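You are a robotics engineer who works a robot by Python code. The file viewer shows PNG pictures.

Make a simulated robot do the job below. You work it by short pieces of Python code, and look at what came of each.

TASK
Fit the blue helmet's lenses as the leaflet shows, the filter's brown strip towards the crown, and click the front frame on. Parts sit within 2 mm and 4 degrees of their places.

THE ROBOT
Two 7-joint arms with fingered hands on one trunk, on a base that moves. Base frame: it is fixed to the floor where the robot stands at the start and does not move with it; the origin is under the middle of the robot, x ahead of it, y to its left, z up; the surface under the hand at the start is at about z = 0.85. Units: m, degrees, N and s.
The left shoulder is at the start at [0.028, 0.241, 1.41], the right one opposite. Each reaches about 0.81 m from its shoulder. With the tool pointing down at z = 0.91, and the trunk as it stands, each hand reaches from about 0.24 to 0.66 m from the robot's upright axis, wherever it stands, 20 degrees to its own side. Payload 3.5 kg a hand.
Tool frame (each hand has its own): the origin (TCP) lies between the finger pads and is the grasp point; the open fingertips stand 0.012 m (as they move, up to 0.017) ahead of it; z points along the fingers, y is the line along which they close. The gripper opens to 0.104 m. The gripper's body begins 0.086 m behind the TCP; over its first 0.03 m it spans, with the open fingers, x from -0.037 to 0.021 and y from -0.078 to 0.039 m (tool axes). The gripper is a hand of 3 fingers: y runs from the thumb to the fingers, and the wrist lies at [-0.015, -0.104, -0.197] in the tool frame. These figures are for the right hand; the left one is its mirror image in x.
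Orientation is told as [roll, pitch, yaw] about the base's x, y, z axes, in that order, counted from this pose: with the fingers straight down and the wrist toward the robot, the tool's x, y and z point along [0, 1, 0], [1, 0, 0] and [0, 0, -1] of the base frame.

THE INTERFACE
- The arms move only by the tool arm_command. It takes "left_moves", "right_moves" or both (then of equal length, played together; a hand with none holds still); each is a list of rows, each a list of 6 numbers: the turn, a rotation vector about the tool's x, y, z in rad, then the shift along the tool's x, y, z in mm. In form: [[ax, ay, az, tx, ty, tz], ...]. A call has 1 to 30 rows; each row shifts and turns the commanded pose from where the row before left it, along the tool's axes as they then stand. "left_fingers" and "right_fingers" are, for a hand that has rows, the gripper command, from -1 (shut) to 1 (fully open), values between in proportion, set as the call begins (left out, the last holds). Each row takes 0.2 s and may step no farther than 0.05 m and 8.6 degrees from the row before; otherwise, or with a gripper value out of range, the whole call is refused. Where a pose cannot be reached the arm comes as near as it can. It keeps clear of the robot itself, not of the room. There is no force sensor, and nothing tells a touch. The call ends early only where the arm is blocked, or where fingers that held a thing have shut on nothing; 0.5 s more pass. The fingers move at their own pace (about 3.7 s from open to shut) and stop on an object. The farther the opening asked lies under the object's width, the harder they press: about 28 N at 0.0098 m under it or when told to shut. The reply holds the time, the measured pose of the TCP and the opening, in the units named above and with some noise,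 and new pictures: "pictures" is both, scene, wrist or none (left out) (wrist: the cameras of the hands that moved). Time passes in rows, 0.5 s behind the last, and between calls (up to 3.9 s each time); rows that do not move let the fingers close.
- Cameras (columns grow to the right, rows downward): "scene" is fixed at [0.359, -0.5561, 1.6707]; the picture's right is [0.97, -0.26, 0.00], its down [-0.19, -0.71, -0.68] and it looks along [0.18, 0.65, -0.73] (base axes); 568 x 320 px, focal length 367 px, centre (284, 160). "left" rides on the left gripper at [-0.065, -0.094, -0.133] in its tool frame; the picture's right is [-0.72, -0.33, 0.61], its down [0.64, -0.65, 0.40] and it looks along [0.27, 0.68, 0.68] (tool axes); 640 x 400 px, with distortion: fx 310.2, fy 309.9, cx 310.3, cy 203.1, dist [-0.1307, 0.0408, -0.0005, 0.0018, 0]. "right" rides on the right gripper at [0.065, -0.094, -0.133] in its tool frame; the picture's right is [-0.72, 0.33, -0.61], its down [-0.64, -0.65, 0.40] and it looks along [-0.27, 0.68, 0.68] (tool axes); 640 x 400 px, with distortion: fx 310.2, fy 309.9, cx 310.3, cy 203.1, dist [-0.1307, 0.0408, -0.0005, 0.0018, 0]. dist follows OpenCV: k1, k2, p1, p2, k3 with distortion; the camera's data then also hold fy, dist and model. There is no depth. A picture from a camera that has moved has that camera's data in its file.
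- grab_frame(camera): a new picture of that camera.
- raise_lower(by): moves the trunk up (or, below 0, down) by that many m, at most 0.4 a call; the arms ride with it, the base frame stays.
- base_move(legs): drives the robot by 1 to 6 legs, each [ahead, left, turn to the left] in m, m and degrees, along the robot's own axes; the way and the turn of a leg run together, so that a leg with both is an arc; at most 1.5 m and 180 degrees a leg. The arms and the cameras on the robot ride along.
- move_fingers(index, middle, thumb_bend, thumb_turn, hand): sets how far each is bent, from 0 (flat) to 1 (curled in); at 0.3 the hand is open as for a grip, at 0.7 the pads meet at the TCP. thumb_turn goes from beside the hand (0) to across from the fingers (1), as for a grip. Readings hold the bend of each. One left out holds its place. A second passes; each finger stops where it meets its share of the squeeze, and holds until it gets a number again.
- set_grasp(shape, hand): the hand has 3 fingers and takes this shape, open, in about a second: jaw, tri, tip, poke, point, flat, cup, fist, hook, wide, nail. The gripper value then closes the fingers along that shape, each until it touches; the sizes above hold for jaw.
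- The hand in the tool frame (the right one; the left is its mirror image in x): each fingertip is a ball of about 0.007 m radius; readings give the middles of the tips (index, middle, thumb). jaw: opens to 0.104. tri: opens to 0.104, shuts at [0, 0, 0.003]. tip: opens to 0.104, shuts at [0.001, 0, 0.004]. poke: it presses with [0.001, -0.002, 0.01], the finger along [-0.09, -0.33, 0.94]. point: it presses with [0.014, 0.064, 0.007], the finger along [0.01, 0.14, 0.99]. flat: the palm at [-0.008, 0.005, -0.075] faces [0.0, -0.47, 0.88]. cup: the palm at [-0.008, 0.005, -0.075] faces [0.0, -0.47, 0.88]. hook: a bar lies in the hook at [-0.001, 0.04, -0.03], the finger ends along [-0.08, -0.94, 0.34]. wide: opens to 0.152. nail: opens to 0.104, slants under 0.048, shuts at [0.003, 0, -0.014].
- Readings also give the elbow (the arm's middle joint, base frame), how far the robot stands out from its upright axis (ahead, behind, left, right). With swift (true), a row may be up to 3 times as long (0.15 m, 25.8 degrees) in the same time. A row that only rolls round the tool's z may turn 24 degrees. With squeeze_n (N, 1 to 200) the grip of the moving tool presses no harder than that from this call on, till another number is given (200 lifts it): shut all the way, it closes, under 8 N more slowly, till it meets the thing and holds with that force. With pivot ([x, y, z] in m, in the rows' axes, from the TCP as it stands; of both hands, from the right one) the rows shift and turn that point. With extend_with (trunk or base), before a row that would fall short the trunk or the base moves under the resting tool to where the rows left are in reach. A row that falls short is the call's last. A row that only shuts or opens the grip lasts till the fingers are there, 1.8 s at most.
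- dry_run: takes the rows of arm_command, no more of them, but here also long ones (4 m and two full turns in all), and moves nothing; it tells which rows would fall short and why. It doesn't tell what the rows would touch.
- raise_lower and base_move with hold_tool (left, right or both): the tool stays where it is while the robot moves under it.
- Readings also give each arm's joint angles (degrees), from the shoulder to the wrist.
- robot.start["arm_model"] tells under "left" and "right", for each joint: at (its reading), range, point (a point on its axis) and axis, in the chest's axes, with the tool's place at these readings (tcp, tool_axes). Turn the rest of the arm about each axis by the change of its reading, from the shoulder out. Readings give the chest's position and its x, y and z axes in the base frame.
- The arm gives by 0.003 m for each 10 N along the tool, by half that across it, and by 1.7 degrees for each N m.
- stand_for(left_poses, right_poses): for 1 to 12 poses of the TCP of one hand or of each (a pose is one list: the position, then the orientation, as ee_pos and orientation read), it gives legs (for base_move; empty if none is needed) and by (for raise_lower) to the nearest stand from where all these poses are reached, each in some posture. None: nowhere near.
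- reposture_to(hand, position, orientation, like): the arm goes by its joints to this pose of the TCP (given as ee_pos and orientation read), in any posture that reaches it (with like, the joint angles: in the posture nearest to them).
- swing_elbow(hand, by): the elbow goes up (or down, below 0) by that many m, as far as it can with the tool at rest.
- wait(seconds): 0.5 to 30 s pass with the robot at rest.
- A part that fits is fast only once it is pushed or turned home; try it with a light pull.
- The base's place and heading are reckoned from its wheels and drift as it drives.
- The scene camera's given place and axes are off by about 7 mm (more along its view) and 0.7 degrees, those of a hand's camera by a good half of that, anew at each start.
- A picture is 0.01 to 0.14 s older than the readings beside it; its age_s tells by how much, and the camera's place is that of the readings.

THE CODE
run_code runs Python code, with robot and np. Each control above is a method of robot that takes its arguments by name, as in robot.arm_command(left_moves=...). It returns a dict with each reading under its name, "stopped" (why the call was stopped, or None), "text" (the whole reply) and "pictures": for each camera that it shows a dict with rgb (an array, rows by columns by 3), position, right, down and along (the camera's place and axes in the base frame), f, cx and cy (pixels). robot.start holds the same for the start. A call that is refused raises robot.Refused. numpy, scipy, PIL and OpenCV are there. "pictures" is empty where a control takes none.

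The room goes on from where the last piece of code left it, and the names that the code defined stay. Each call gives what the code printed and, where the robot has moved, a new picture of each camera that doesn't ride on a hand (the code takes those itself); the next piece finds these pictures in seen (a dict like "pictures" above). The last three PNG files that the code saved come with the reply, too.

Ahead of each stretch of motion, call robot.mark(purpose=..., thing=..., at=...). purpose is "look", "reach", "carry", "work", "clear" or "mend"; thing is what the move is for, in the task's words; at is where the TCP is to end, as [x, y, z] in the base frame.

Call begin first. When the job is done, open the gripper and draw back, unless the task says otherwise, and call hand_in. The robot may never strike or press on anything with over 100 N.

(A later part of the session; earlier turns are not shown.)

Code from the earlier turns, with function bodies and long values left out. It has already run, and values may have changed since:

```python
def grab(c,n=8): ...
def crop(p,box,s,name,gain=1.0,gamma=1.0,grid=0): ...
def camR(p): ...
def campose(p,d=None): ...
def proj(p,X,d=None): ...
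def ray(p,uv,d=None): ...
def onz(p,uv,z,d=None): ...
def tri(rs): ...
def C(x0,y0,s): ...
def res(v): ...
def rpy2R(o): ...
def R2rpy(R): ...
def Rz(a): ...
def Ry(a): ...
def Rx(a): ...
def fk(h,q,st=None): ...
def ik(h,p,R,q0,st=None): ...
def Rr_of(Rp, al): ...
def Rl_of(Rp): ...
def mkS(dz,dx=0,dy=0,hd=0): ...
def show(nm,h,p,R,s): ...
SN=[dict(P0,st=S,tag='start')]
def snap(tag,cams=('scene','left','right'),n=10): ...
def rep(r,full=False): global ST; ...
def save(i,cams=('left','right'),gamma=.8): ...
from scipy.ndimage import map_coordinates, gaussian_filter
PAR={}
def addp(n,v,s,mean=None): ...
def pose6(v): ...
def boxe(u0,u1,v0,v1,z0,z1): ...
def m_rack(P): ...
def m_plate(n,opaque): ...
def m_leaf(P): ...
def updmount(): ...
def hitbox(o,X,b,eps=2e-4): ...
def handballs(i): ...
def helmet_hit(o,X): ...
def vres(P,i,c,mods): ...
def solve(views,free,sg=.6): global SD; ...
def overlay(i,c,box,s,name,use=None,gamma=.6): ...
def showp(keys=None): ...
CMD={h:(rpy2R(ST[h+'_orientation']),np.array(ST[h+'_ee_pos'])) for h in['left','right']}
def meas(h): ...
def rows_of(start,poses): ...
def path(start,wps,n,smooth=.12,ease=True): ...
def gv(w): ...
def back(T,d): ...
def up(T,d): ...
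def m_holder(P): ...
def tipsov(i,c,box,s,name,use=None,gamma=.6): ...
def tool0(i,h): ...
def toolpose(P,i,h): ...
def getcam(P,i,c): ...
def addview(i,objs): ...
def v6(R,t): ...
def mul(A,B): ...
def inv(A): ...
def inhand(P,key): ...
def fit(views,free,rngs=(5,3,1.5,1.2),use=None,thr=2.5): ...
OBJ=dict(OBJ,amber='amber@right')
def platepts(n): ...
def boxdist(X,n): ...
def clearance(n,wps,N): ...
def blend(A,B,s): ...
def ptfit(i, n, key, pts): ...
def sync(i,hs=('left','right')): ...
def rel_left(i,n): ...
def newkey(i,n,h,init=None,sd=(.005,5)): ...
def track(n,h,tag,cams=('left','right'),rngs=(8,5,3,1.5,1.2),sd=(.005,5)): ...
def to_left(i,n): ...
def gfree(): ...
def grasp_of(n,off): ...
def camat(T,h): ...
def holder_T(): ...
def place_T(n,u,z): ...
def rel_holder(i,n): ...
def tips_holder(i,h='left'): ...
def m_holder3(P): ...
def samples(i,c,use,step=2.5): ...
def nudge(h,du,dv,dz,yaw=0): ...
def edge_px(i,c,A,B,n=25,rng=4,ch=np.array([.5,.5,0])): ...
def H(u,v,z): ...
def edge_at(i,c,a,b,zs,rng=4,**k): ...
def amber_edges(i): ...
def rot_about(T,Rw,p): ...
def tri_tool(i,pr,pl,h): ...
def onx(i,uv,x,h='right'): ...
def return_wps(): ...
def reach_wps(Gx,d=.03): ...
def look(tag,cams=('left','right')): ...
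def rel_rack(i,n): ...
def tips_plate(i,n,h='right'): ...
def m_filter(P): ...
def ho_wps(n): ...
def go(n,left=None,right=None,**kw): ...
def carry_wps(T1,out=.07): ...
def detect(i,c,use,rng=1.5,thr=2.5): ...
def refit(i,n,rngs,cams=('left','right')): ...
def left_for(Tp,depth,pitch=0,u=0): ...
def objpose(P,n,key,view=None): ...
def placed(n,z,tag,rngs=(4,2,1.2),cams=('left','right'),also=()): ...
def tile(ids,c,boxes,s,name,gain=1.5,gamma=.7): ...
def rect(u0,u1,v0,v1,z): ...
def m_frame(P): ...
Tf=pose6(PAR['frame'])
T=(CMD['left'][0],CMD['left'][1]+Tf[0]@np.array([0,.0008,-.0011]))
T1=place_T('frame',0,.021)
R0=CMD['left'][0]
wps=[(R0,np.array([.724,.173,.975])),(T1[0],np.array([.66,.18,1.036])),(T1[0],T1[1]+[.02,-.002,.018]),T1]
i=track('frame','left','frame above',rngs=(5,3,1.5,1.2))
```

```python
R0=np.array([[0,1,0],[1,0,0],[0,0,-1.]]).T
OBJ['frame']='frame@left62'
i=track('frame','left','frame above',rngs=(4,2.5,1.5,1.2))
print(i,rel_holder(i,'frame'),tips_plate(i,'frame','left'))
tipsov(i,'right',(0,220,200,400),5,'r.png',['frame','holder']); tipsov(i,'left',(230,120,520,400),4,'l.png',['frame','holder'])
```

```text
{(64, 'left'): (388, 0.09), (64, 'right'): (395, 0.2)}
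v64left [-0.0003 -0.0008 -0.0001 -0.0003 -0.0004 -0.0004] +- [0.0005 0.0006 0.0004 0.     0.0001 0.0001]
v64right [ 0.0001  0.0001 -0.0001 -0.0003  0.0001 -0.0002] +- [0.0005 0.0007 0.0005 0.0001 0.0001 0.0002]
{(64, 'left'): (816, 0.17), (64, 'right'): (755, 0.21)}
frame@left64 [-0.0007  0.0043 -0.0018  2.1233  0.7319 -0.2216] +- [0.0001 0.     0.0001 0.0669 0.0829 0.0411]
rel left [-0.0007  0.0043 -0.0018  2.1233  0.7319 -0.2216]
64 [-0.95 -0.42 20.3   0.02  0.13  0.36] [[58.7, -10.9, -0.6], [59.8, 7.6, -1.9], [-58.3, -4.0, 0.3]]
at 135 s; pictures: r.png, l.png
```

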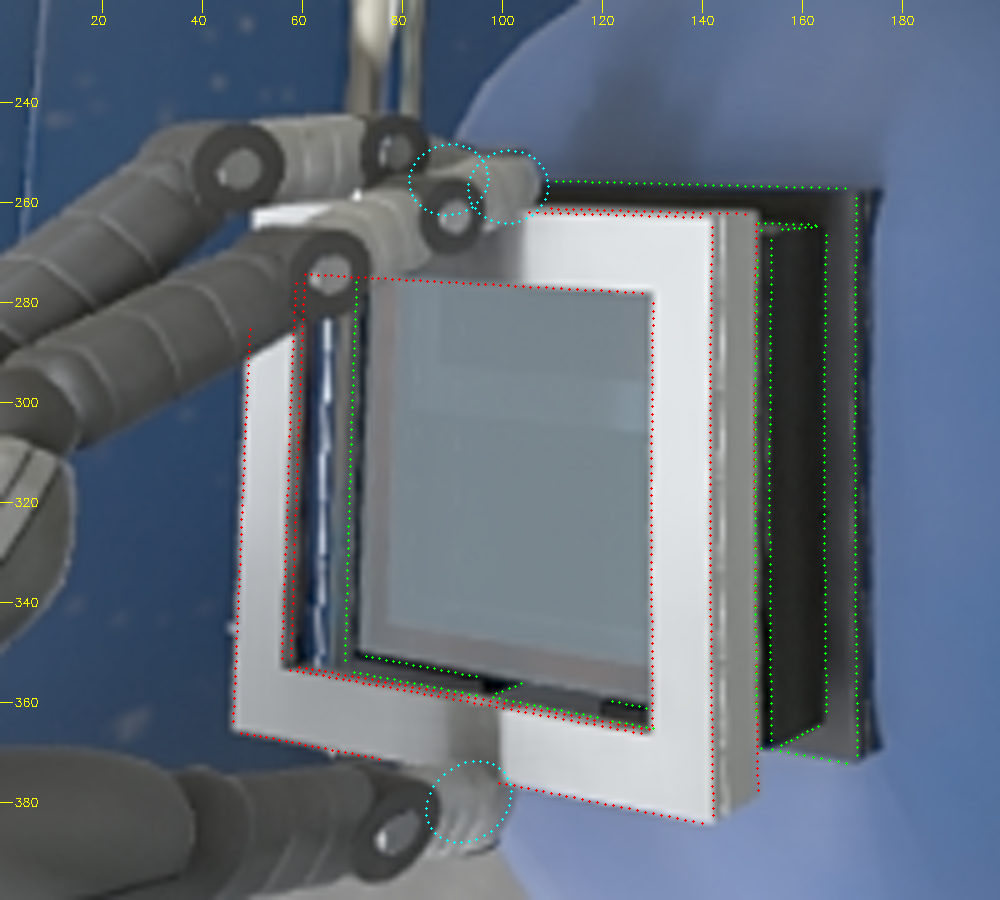

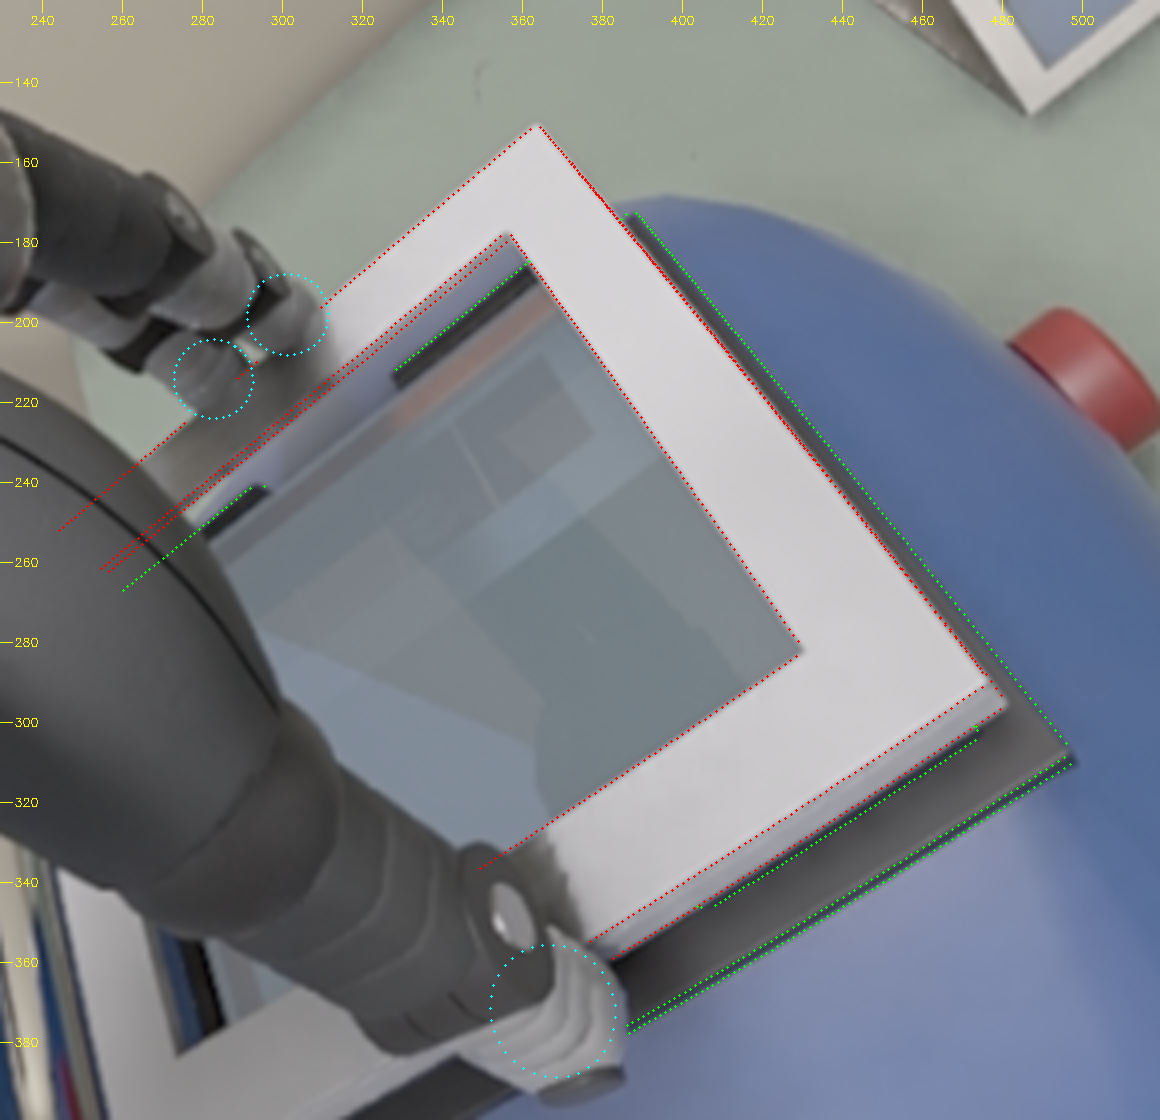

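```python
go(3,left=[nudge('left',1.0,.4,-8,-.3)])
i=track('frame','left','frame mouth',rngs=(2.5,1.5,1.2),sd=(.002,2))
print(i,rel_holder(i,'frame'),tips_plate(i,'frame','left'))
tipsov(i,'right',(0,220,200,400),5,'r.png',['frame','holder']); tipsov(i,'left',(230,120,520,400),4,'l.png',['frame','holder'])
```

```text
t 136.3 stopped None chest [0.0953, -0.0826, 1.2898]
  left [0.4967, 0.1914, 1.0038] [-2.3, -0.7, 11.7] w 0.1048 q [32.6, 58.7, -39.6, 131.9, 31.1, -86.0, 66.7] el [0.2156, 0.4033, 1.1496] tips [[-0.0068, 0.0579, 0.0036], [0.0117, 0.0591, 0.0042], [0.0005, -0.0591, 0.0009]]
  right [0.5993, -0.0213, 1.0637] [43.5, 41.8, -2.4] w 0.023 q [62.8, 3.5, -41.7, 66.9, 61.3, -85.4, 73.2] el [0.388, -0.3222, 1.1529] tips [[0.0054, 0.0181, 0.0044], [-0.0113, 0.0179, 0.0038], [-0.0003, -0.0193, 0.0034]]
  NOTE ["left joints allow a turn about the tool's z of: [230.0, -90.0]"]
  err left [-0.7  2.2  0.1] [-0.02 -0.05  0.14]
{(65, 'left'): (398, 0.13), (65, 'right'): (288, 0.14)}
v65left [-0.0004 -0.0003 -0.0005 -0.0006 -0.001  -0.0001] +- [0.0005 0.0006 0.0004 0.     0.0001 0.0002]
v65right [-0.0015 -0.0001 -0.0003 -0.0002  0.0004 -0.0005] +- [0.0005 0.0007 0.0005 0.0002 0.0001 0.0002]
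{(65, 'left'): (823, 0.17), (65, 'right'): (639, 0.22)}
frame@left65 [-0.0005  0.0044 -0.002   2.2724  0.6859 -0.3217] +- [0.0001 0.     0.0001 0.0671 0.0835 0.0415]
rel left [-0.0005  0.0044 -0.002   2.2724  0.6859 -0.3217]
65 [ 0.2   0.51 12.4   0.25  0.   -0.21] [[58.5, -10.9, -0.4], [59.6, 7.6, -1.8], [-58.6, -4.2, 0.6]]
at 136 s; pictures: scene, r.png, l.png
```

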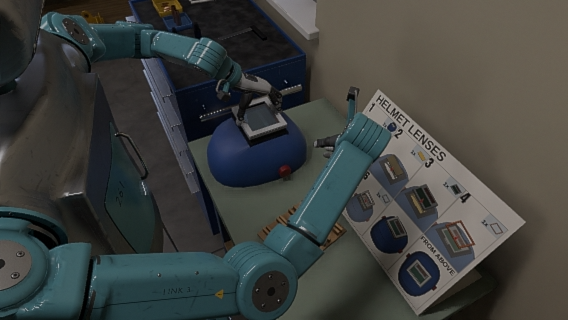

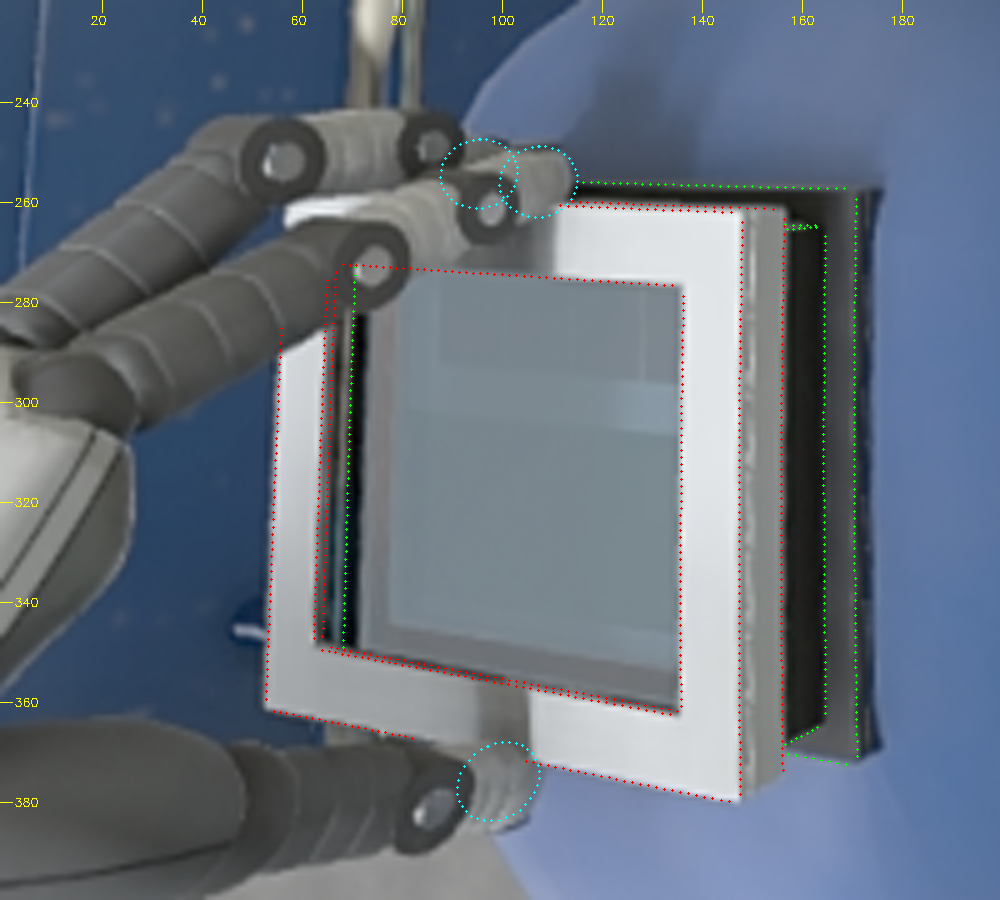

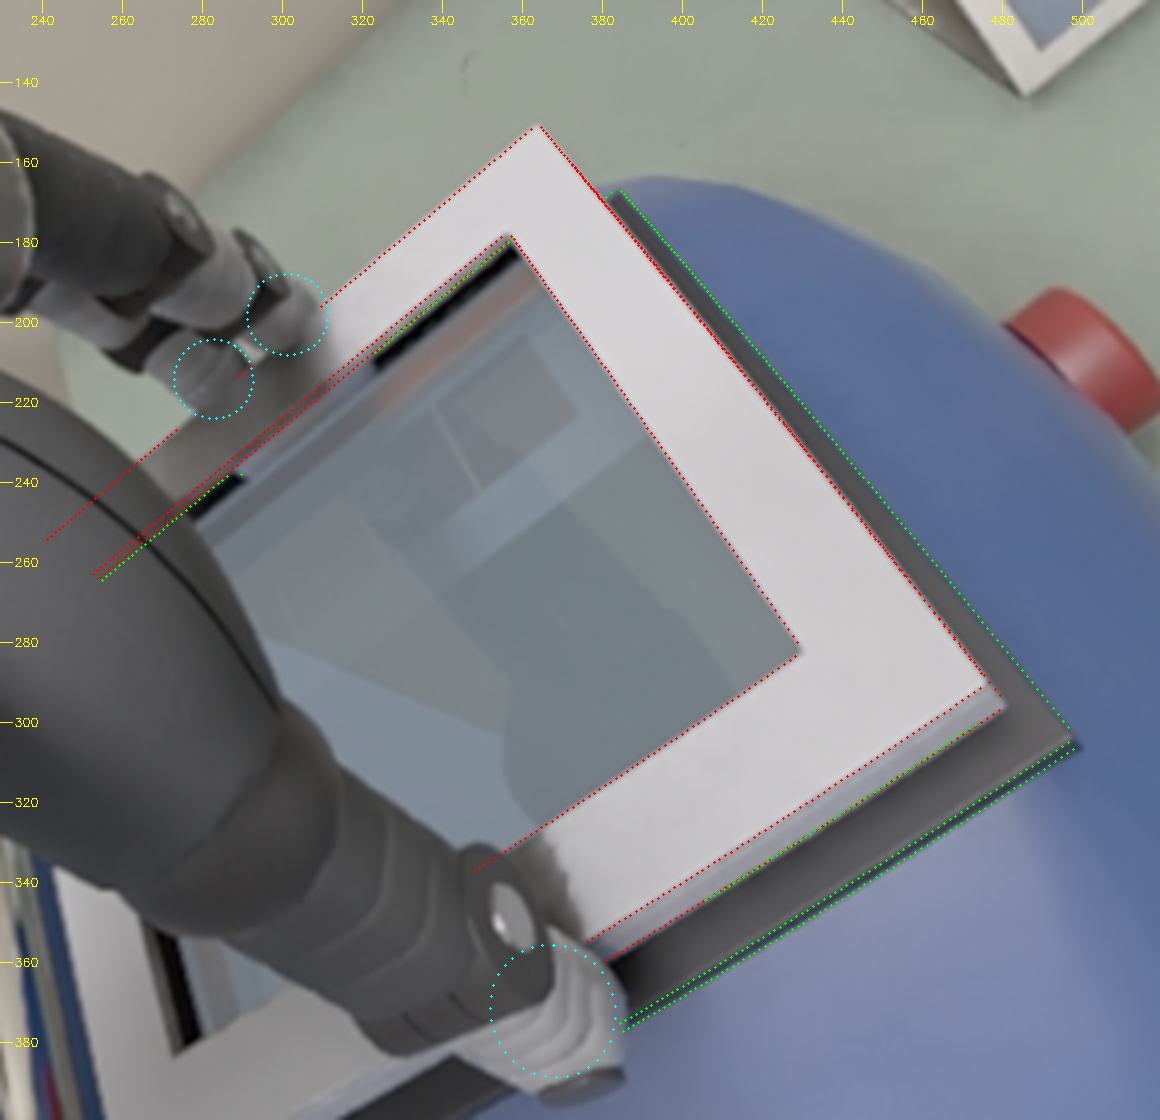

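```python
go(3,left=[nudge('left',-.15,-.35,-6,0)])
i=track('frame','left','frame entering',rngs=(3,1.5,1.2),sd=(.002,2))
print(i,rel_holder(i,'frame'),tips_plate(i,'frame','left'))
tipsov(i,'right',(0,220,200,400),5,'r.png',['frame','holder']); tipsov(i,'left',(230,120,520,400),4,'l.png',['frame','holder'])
```

```text
t 137.2 stopped None chest [0.0954, -0.0825, 1.2898]
  left [0.4948, 0.1889, 0.9972] [-2.4, -0.5, 11.6] w 0.1048 q [31.9, 58.7, -39.9, 131.7, 30.4, -85.2, 66.8] el [0.2162, 0.4045, 1.1478] tips [[-0.0058, 0.0591, 0.0031], [0.0117, 0.0591, 0.0042], [0.0005, -0.0591, 0.0009]]
  right [0.5994, -0.0213, 1.0636] [43.5, 41.8, -2.4] w 0.023 q [62.8, 3.5, -41.7, 66.9, 61.3, -85.4, 73.2] el [0.388, -0.3222, 1.1529] tips [[0.0054, 0.0181, 0.0044], [-0.0113, 0.0179, 0.0038], [-0.0003, -0.0193, 0.0034]]
  NOTE ["left joints allow a turn about the tool's z of: [230.0, -90.0]"]
  err left [-2.6  0.1 -0.5] [-0.16  0.13  0.03]
{(66, 'left'): (305, 0.12), (66, 'right'): (226, 0.13)}
v66left [ 0.0005 -0.0008 -0.0001  0.0004  0.0011  0.0001] +- [0.0006 0.0006 0.0004 0.0001 0.0001 0.0003]
v66right [-0.0005  0.     -0.0001 -0.0004  0.0002 -0.0004] +- [0.0006 0.0007 0.0005 0.0002 0.0001 0.0002]
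{(66, 'left'): (728, 0.13), (66, 'right'): (565, 0.2)}
frame@left66 [-0.0006  0.0042 -0.0018  2.2466  0.6715 -0.0017] +- [0.0001 0.     0.0001 0.0685 0.0972 0.042 ]
rel left [-0.0006  0.0042 -0.0018  2.2466  0.6715 -0.0017]
66 [-0.79  0.27  7.09  0.16  0.14  0.07] [[59.7, -10.0, -0.2], [59.8, 7.4, -2.0], [-58.5, -3.7, 0.4]]
at 137 s; pictures: scene, r.png, l.png
```

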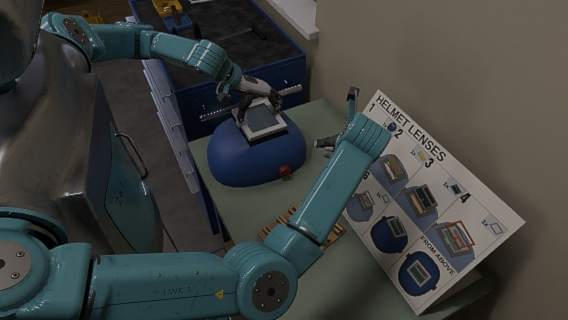

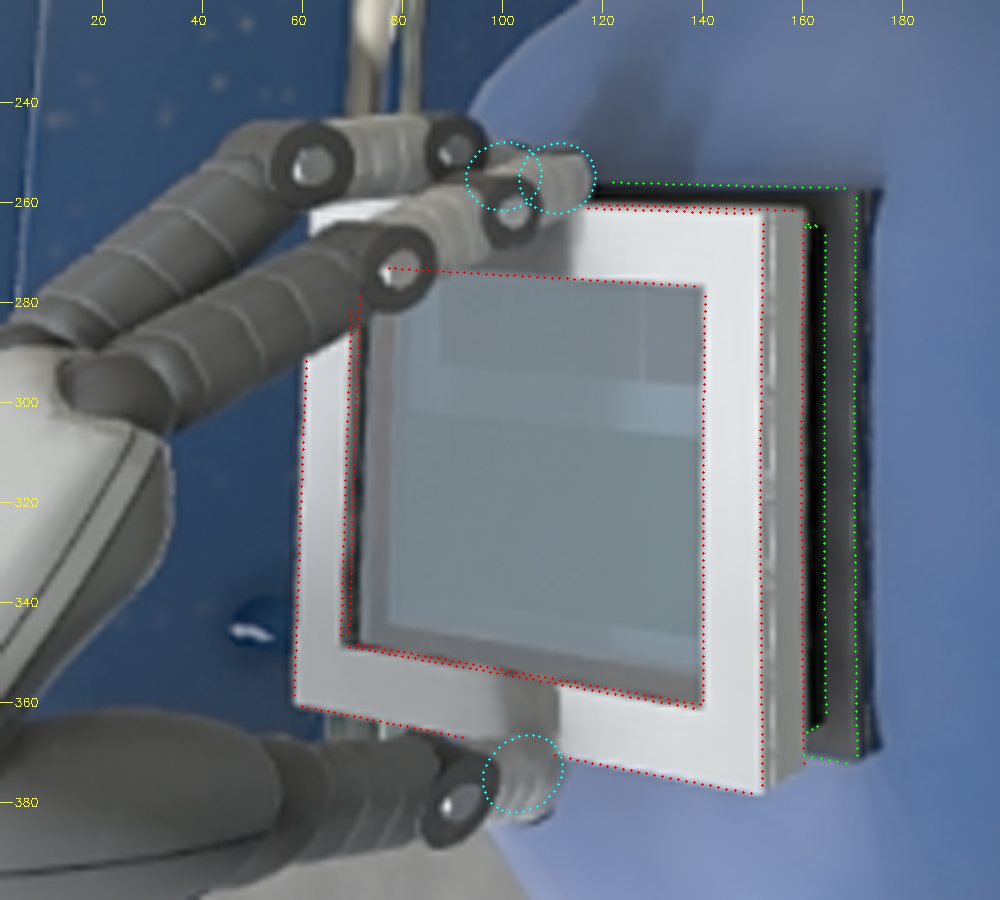

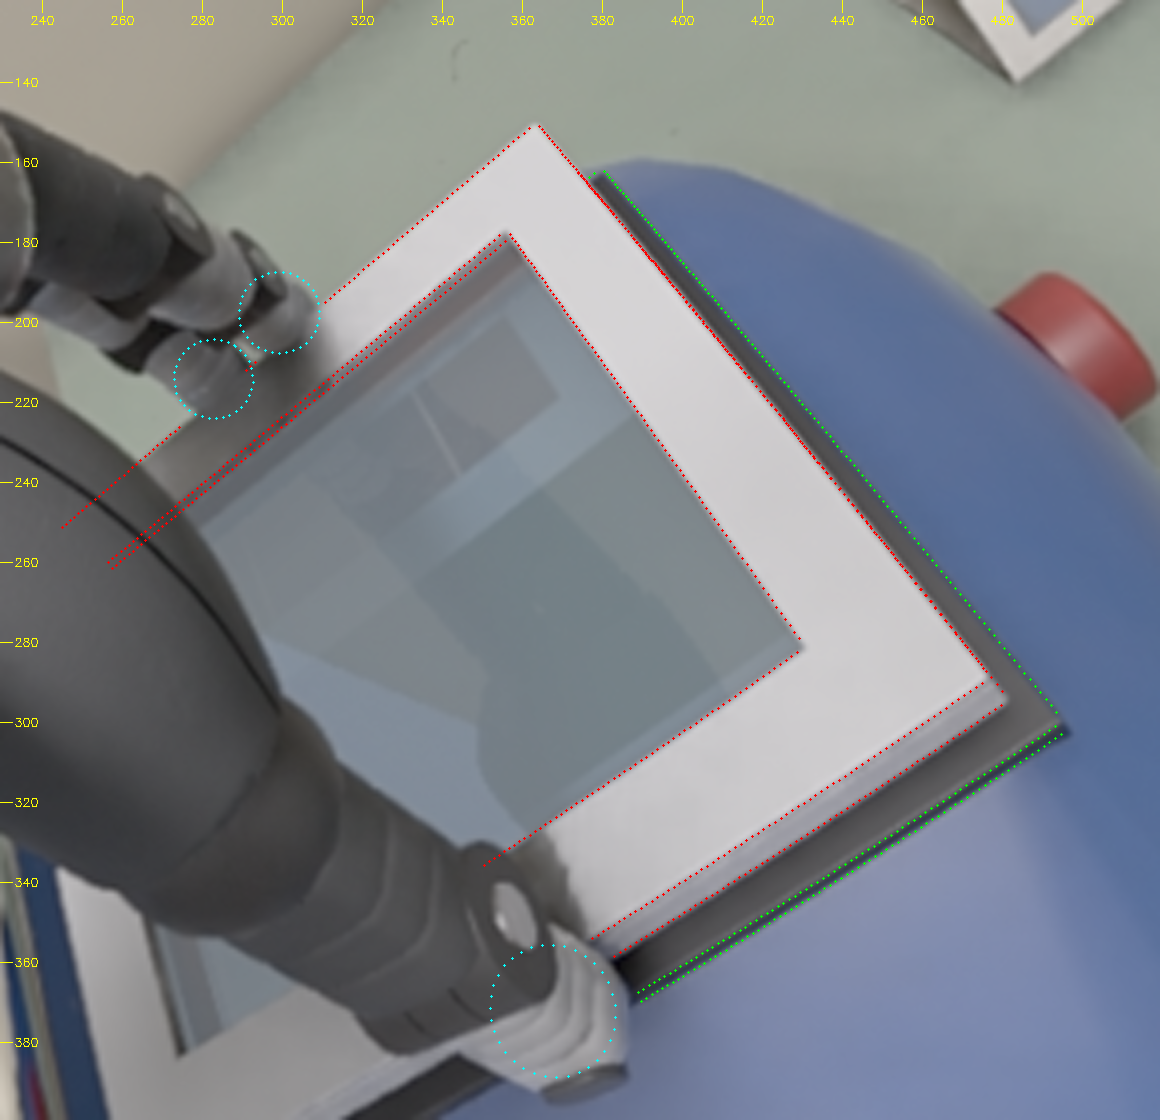

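```python
T=nudge('left',.8,0,-6.5,0)
robot.mark(purpose='work',thing='front frame',at=[float(x) for x in T[1]])
go(4,left=[T])
i=track('frame','left','frame pressed',rngs=(4,2.5,1.5,1.2),sd=(.003,3))
print(i,rel_holder(i,'frame'),tips_plate(i,'frame','left'))
tipsov(i,'right',(0,220,200,400),5,'r.png',['frame','holder']); tipsov(i,'left',(230,120,520,400),4,'l.png',['frame','holder'])
```

```text
t 138.3 stopped None chest [0.0944, -0.0827, 1.2899]
  left [0.4979, 0.1889, 0.9947] [-2.3, -0.7, 11.6] w 0.1041 q [31.5, 58.3, -40.3, 131.0, 29.5, -84.6, 66.7] el [0.2148, 0.4052, 1.1453] tips [[-0.0058, 0.0591, 0.0031], [0.0117, 0.0591, 0.0042], [0.0003, -0.0606, 0.0021]]
  right [0.5991, -0.02, 1.0631] [43.4, 41.5, -2.4] w 0.023 q [62.8, 3.5, -41.7, 66.8, 61.3, -85.4, 73.2] el [0.388, -0.3222, 1.1529] tips [[0.0054, 0.0181, 0.0044], [-0.0113, 0.0179, 0.0038], [-0.0003, -0.0193, 0.0034]]
  NOTE ["left joints allow a turn about the tool's z of: [230.0, -100.0]"]
  err left [-0.3 -0.   3.5] [-0.02 -0.05  0.04]
{(67, 'left'): (258, 0.12), (67, 'right'): (194, 0.25)}
v67left [ 0.0011  0.001  -0.0016 -0.      0.0004 -0.0009] +- [0.0006 0.0006 0.0004 0.0001 0.     0.0003]
v67right [ 0.      0.0007 -0.001   0.     -0.0003  0.0001] +- [0.0006 0.0007 0.0005 0.0002 0.0002 0.0002]
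{(67, 'left'): (683, 0.12), (67, 'right'): (536, 0.22)}
frame@left67 [-0.0011  0.0044 -0.0009  2.148   0.8816  0.0989] +- [0.0001 0.     0.0002 0.0701 0.0973 0.0419]
rel left [-0.0011  0.0044 -0.0009  2.148   0.8816  0.0989]
67 [ 0.71 -0.27  4.06  0.19  0.24  0.08] [[60.2, -10.4, -0.9], [60.2, 7.1, -2.6], [-59.5, -4.1, -2.0]]
at 138 s; pictures: scene, r.png, l.png
```

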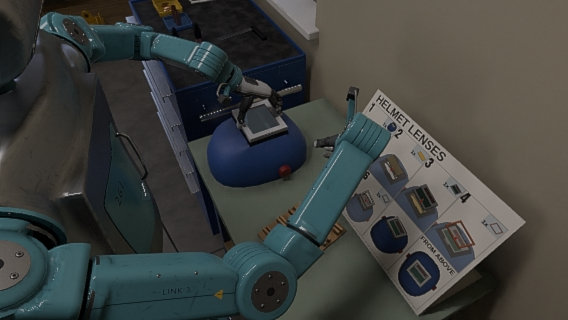

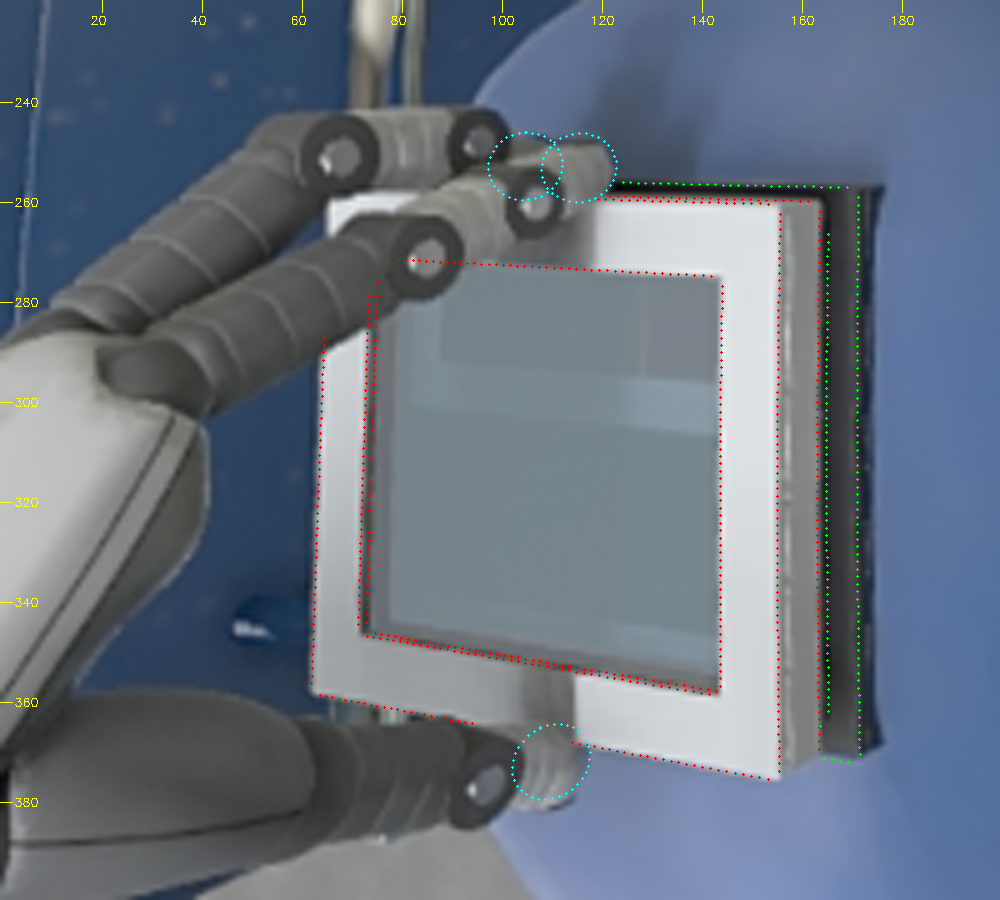

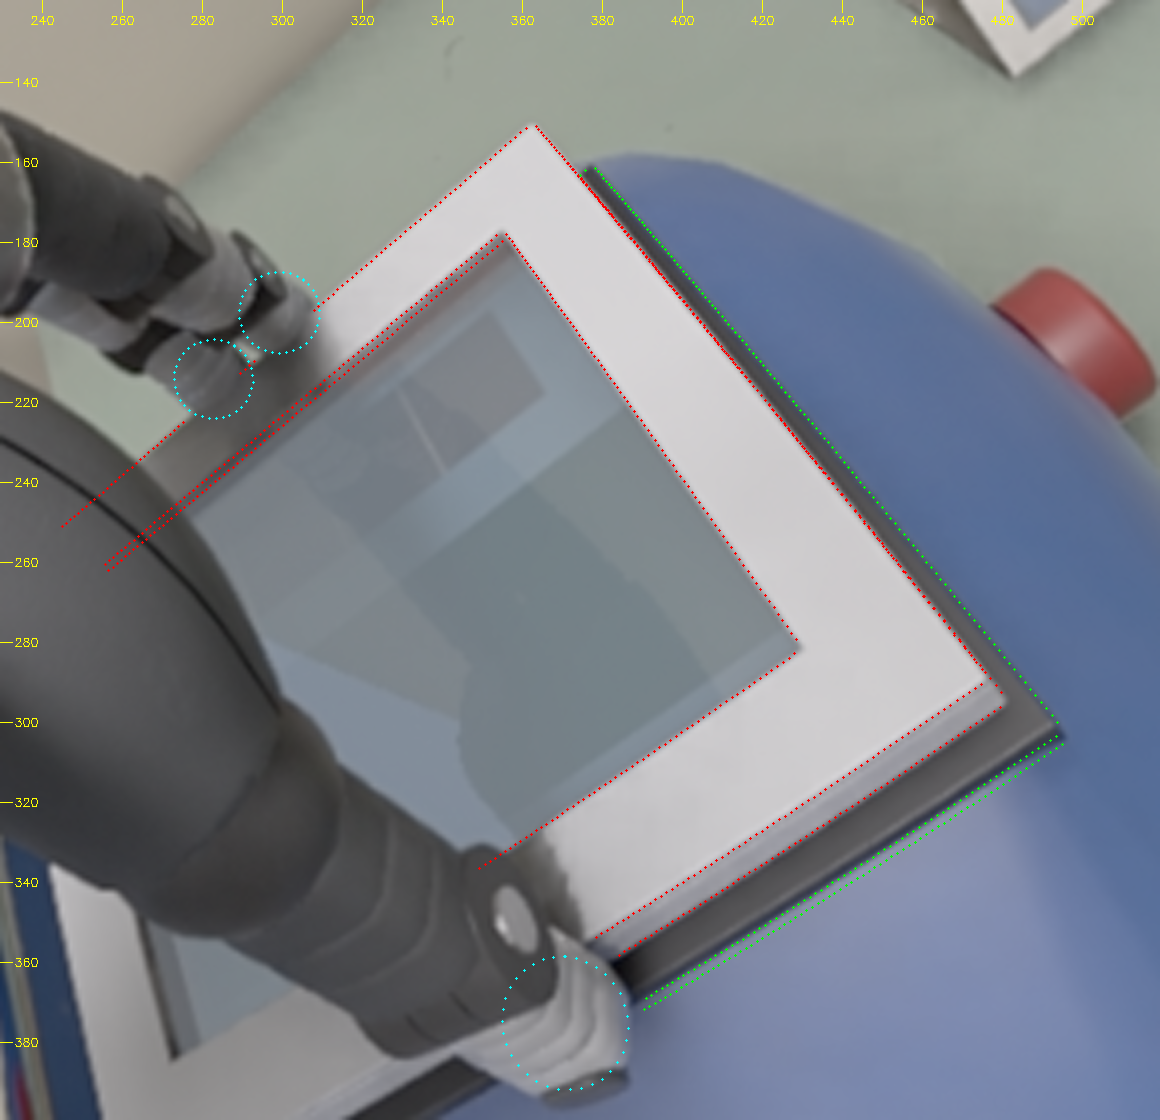

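```python
go(5,left=[nudge('left',-.3,.1,-5.5,0)],lf=-1,squeeze_n=26)
i=track('frame','left','frame pressed 2',rngs=(4,2.5,1.5,1.2),sd=(.003,3))
print(i,rel_holder(i,'frame'),tips_plate(i,'frame','left'))
tipsov(i,'right',(0,220,200,400),5,'r.png',['frame','holder']); tipsov(i,'left',(230,120,520,400),4,'l.png',['frame','holder'])
```

```text
t 139.4 stopped None chest [0.093, -0.0814, 1.2897]
  left [0.4979, 0.1888, 0.9926] [-2.4, -1.2, 11.8] w 0.1023 q [31.3, 58.2, -40.3, 131.0, 28.9, -84.4, 67.0] el [0.2161, 0.4055, 1.1462] tips [[-0.0057, 0.0576, 0.0033], [0.0102, 0.0581, 0.0044], [0.001, -0.0599, 0.0004]]
  right [0.5986, -0.0203, 1.0632] [43.6, 41.6, -2.4] w 0.023 q [62.8, 3.5, -41.7, 66.8, 61.3, -85.4, 73.2] el [0.388, -0.3222, 1.1529] tips [[0.0054, 0.0181, 0.0044], [-0.0113, 0.0179, 0.0038], [-0.0003, -0.0193, 0.0034]]
  NOTE ["left joints allow a turn about the tool's z of: [230.0, -100.0]"]
  err left [ 0.1 -0.2  6.9] [-0.01 -0.56  0.23]
{(68, 'left'): (300, 0.11), (68, 'right'): (195, 0.2)}
v68left [ 0.     -0.0001 -0.0009 -0.0001  0.0001 -0.    ] +- [0.0006 0.0006 0.0004 0.0001 0.     0.0003]
v68right [-0.0003  0.0002 -0.0004 -0.     -0.0005 -0.0002] +- [0.0006 0.0007 0.0005 0.0002 0.0002 0.0002]
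{(68, 'left'): (721, 0.13), (68, 'right'): (528, 0.23)}
frame@left68 [-0.0016  0.005  -0.0011  2.5226  1.293  -0.077 ] +- [0.0001 0.     0.0002 0.0717 0.0987 0.0424]
rel left [-0.0016  0.005  -0.0011  2.5226  1.293  -0.077 ]
68 [-0.26 -0.22  3.64  0.3   0.11  0.14] [[59.2, -10.6, -0.4], [59.7, 5.2, -2.2], [-58.3, -4.1, -0.4]]
at 139 s; pictures: scene, r.png, l.png
```

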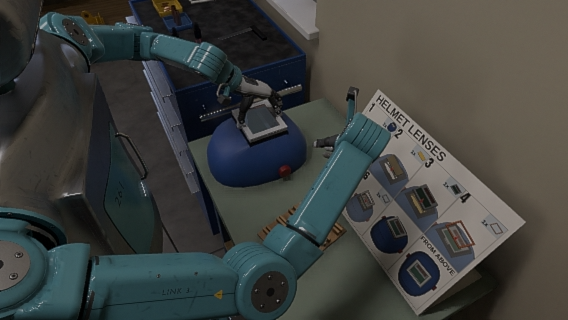

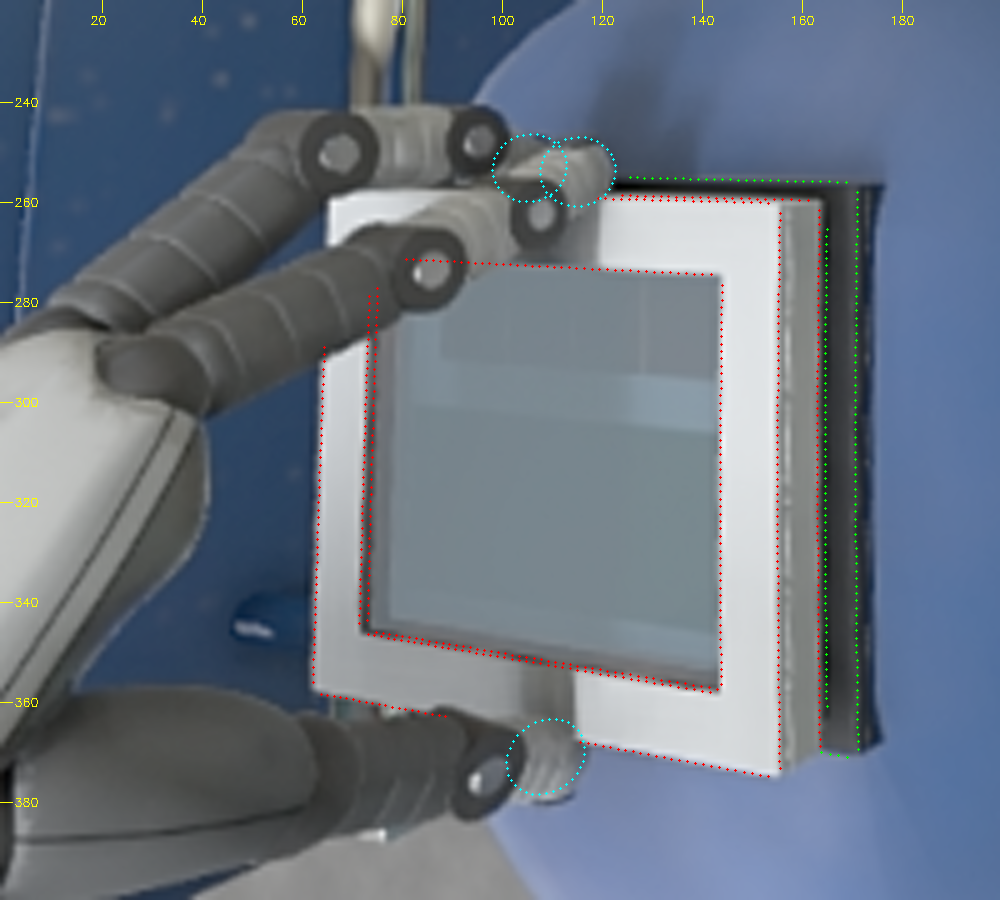

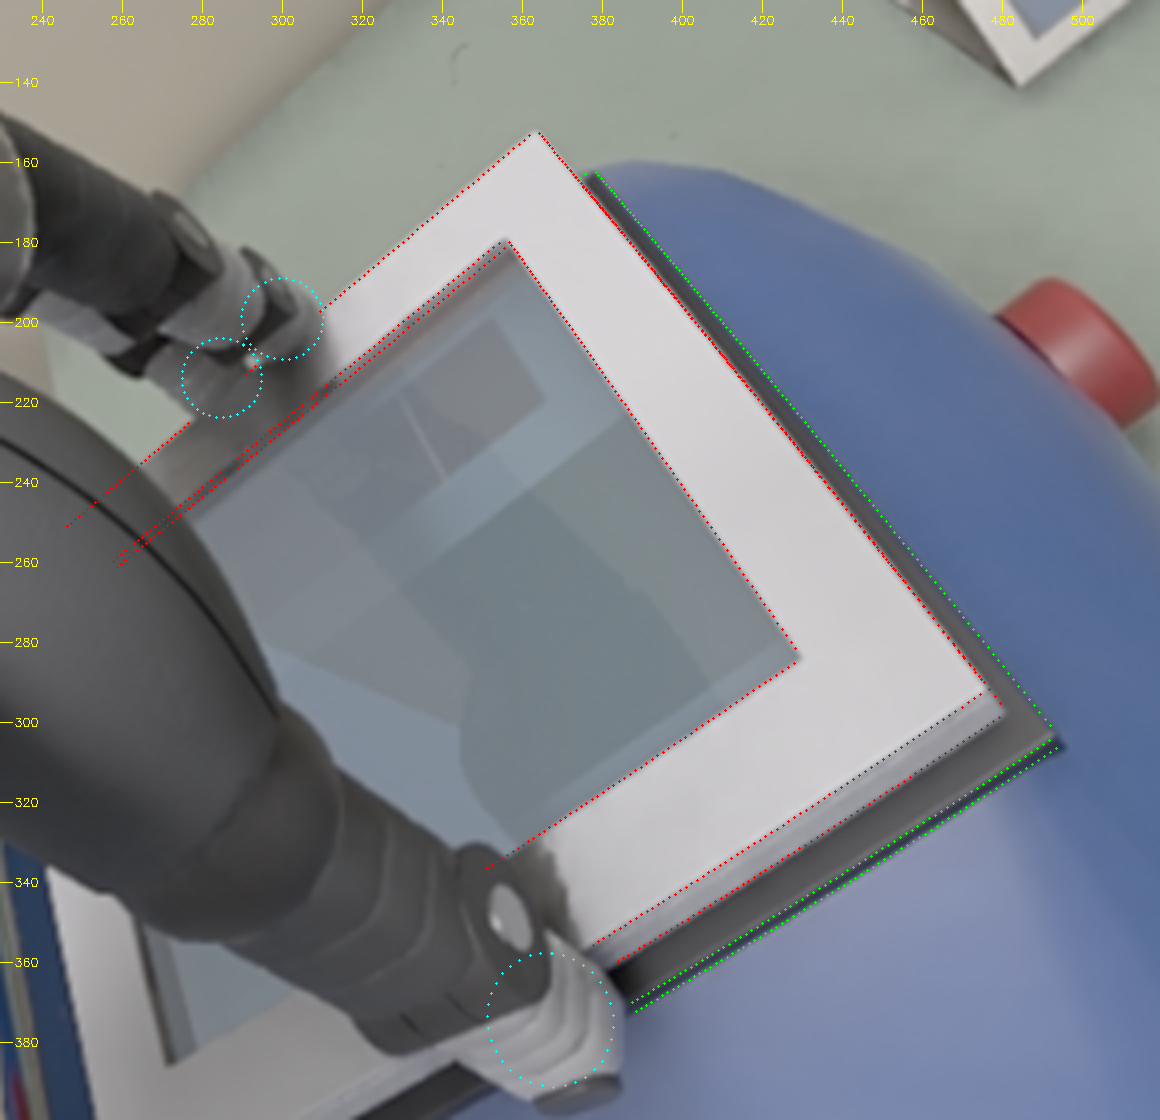

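```python
go(4,left=[nudge('left',0,0,-5,0)])
i=track('frame','left','frame pressed 3',rngs=(4,2.5,1.5,1.2),sd=(.003,3))
print(i,rel_holder(i,'frame'),tips_plate(i,'frame','left'))
def prof(j,y0,y1,x0,x1):
    im=SN[j]['right']['rgb']; xs=np.arange(x0,x1,.1); ys=np.arange(y0,y1,1.)
    X,Y=np.meshgrid(xs,ys); p=np.stack([map_coordinates(im[...,k],[Y,X],order=3).mean(0) for k in range(3)],-1)
    g=np.linalg.norm(p[10:]-p[:-10],axis=1); xx=xs[5:-5]; k=np.where((g[1:-1]>g[:-2])&(g[1:-1]>=g[2:])&(g[1:-1]>12))[0]+1
    return [(round(float(xx[q]),1),int(g[q])) for q in k]
for j in (58,66,67,68,i): print(j,prof(j,284,292,120,180),'|',prof(j,322,328,55,84))
tipsov(i,'right',(0,220,200,400),5,'r.png',['frame','holder']); tipsov(i,'left',(230,120,520,400),4,'l.png',['frame','holder'])
```

```text
t 140.5 stopped None chest [0.0926, -0.0817, 1.2897]
  left [0.4972, 0.1896, 0.9917] [-2.7, -1.0, 11.7] w 0.1004 q [31.0, 58.3, -40.2, 130.6, 28.9, -83.8, 66.9] el [0.2108, 0.4058, 1.1471] tips [[-0.0057, 0.0576, 0.0033], [0.0112, 0.0575, 0.0046], [0.0005, -0.0609, 0.0014]]
  right [0.5979, -0.0211, 1.064] [43.6, 41.6, -2.4] w 0.023 q [62.8, 3.5, -41.7, 66.8, 61.3, -85.4, 73.2] el [0.388, -0.3222, 1.1529] tips [[0.0054, 0.0181, 0.0044], [-0.0113, 0.0179, 0.0038], [-0.0003, -0.0193, 0.0034]]
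  NOTE ["left joints allow a turn about the tool's z of: [230.0, -100.0]"]
  err left [-0.6  0.6 11. ] [-0.35 -0.42  0.13]
{(69, 'left'): (301, 0.13), (69, 'right'): (193, 0.18)}
v69left [-0.     -0.0012 -0.0001  0.0004 -0.0005  0.0004] +- [0.0006 0.0006 0.0004 0.0001 0.     0.0003]
v69right [-0.0003  0.0003 -0.0008  0.0002 -0.0006 -0.0003] +- [0.0006 0.0007 0.0005 0.0002 0.0002 0.0002]
{(69, 'left'): (728, 0.16), (69, 'right'): (532, 0.26)}
frame@left69 [-0.0021  0.0046  0.0004  2.5928  1.2637 -0.0089] +- [0.0001 0.     0.0002 0.0719 0.0981 0.0424]
rel left [-0.0021  0.0046  0.0004  2.5928  1.2637 -0.0089]
69 [-0.25 -0.22  3.52  0.23  0.15  0.16] [[59.8, -10.3, -1.9], [59.7, 6.5, -4.0], [-58.7, -4.2, -2.9]]
58 [(142.6, 30), (147.5, 28), (150.5, 80), (152.3, 26), (153.6, 71), (164.4, 37), (170.7, 42), (174.4, 70)] | [(63.3, 168), (64.6, 160), (65.9, 47), (69.1, 16), (70.5, 62), (72.1, 52), (77.6, 20)]
66 [(140.4, 181), (141.9, 28), (150.1, 23), (151.6, 178), (153.4, 83), (154.6, 80), (160.4, 84), (164.5, 20), (169.2, 12), (170.7, 29), (174.3, 68)] | [(59.4, 163), (60.9, 19), (68.4, 124), (70.4, 50), (71.8, 63), (77.4, 17)]
67 [(141.9, 12), (143.5, 189), (145.0, 21), (153.2, 12), (155.1, 146), (156.5, 101), (157.7, 108), (158.9, 13), (163.5, 107), (165.4, 15), (169.3, 17), (170.9, 27), (172.5, 23), (174.5, 76)] | [(62.6, 155), (70.1, 18), (71.6, 146), (74.0, 38), (77.5, 23)]
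68 [(141.9, 12), (143.5, 187), (145.0, 17), (153.2, 13), (155.1, 147), (156.5, 80), (157.7, 86), (163.5, 107), (165.4, 14), (169.3, 17), (170.9, 27), (172.5, 25), (174.5, 77)] | [(62.7, 143), (64.8, 16), (70.1, 22), (71.7, 148), (74.0, 42), (77.6, 23)]
69 [(141.9, 12), (143.5, 191), (145.0, 19), (153.1, 13), (155.1, 150), (156.5, 105), (157.7, 111), (158.9, 13), (163.5, 108), (165.3, 14), (169.3, 18), (170.9, 28), (172.5, 25), (174.5, 78)] | [(62.8, 141), (64.8, 19), (70.1, 21), (71.7, 143), (74.1, 41), (77.6, 24)]
at 140 s; pictures: scene, r.png, l.png
```

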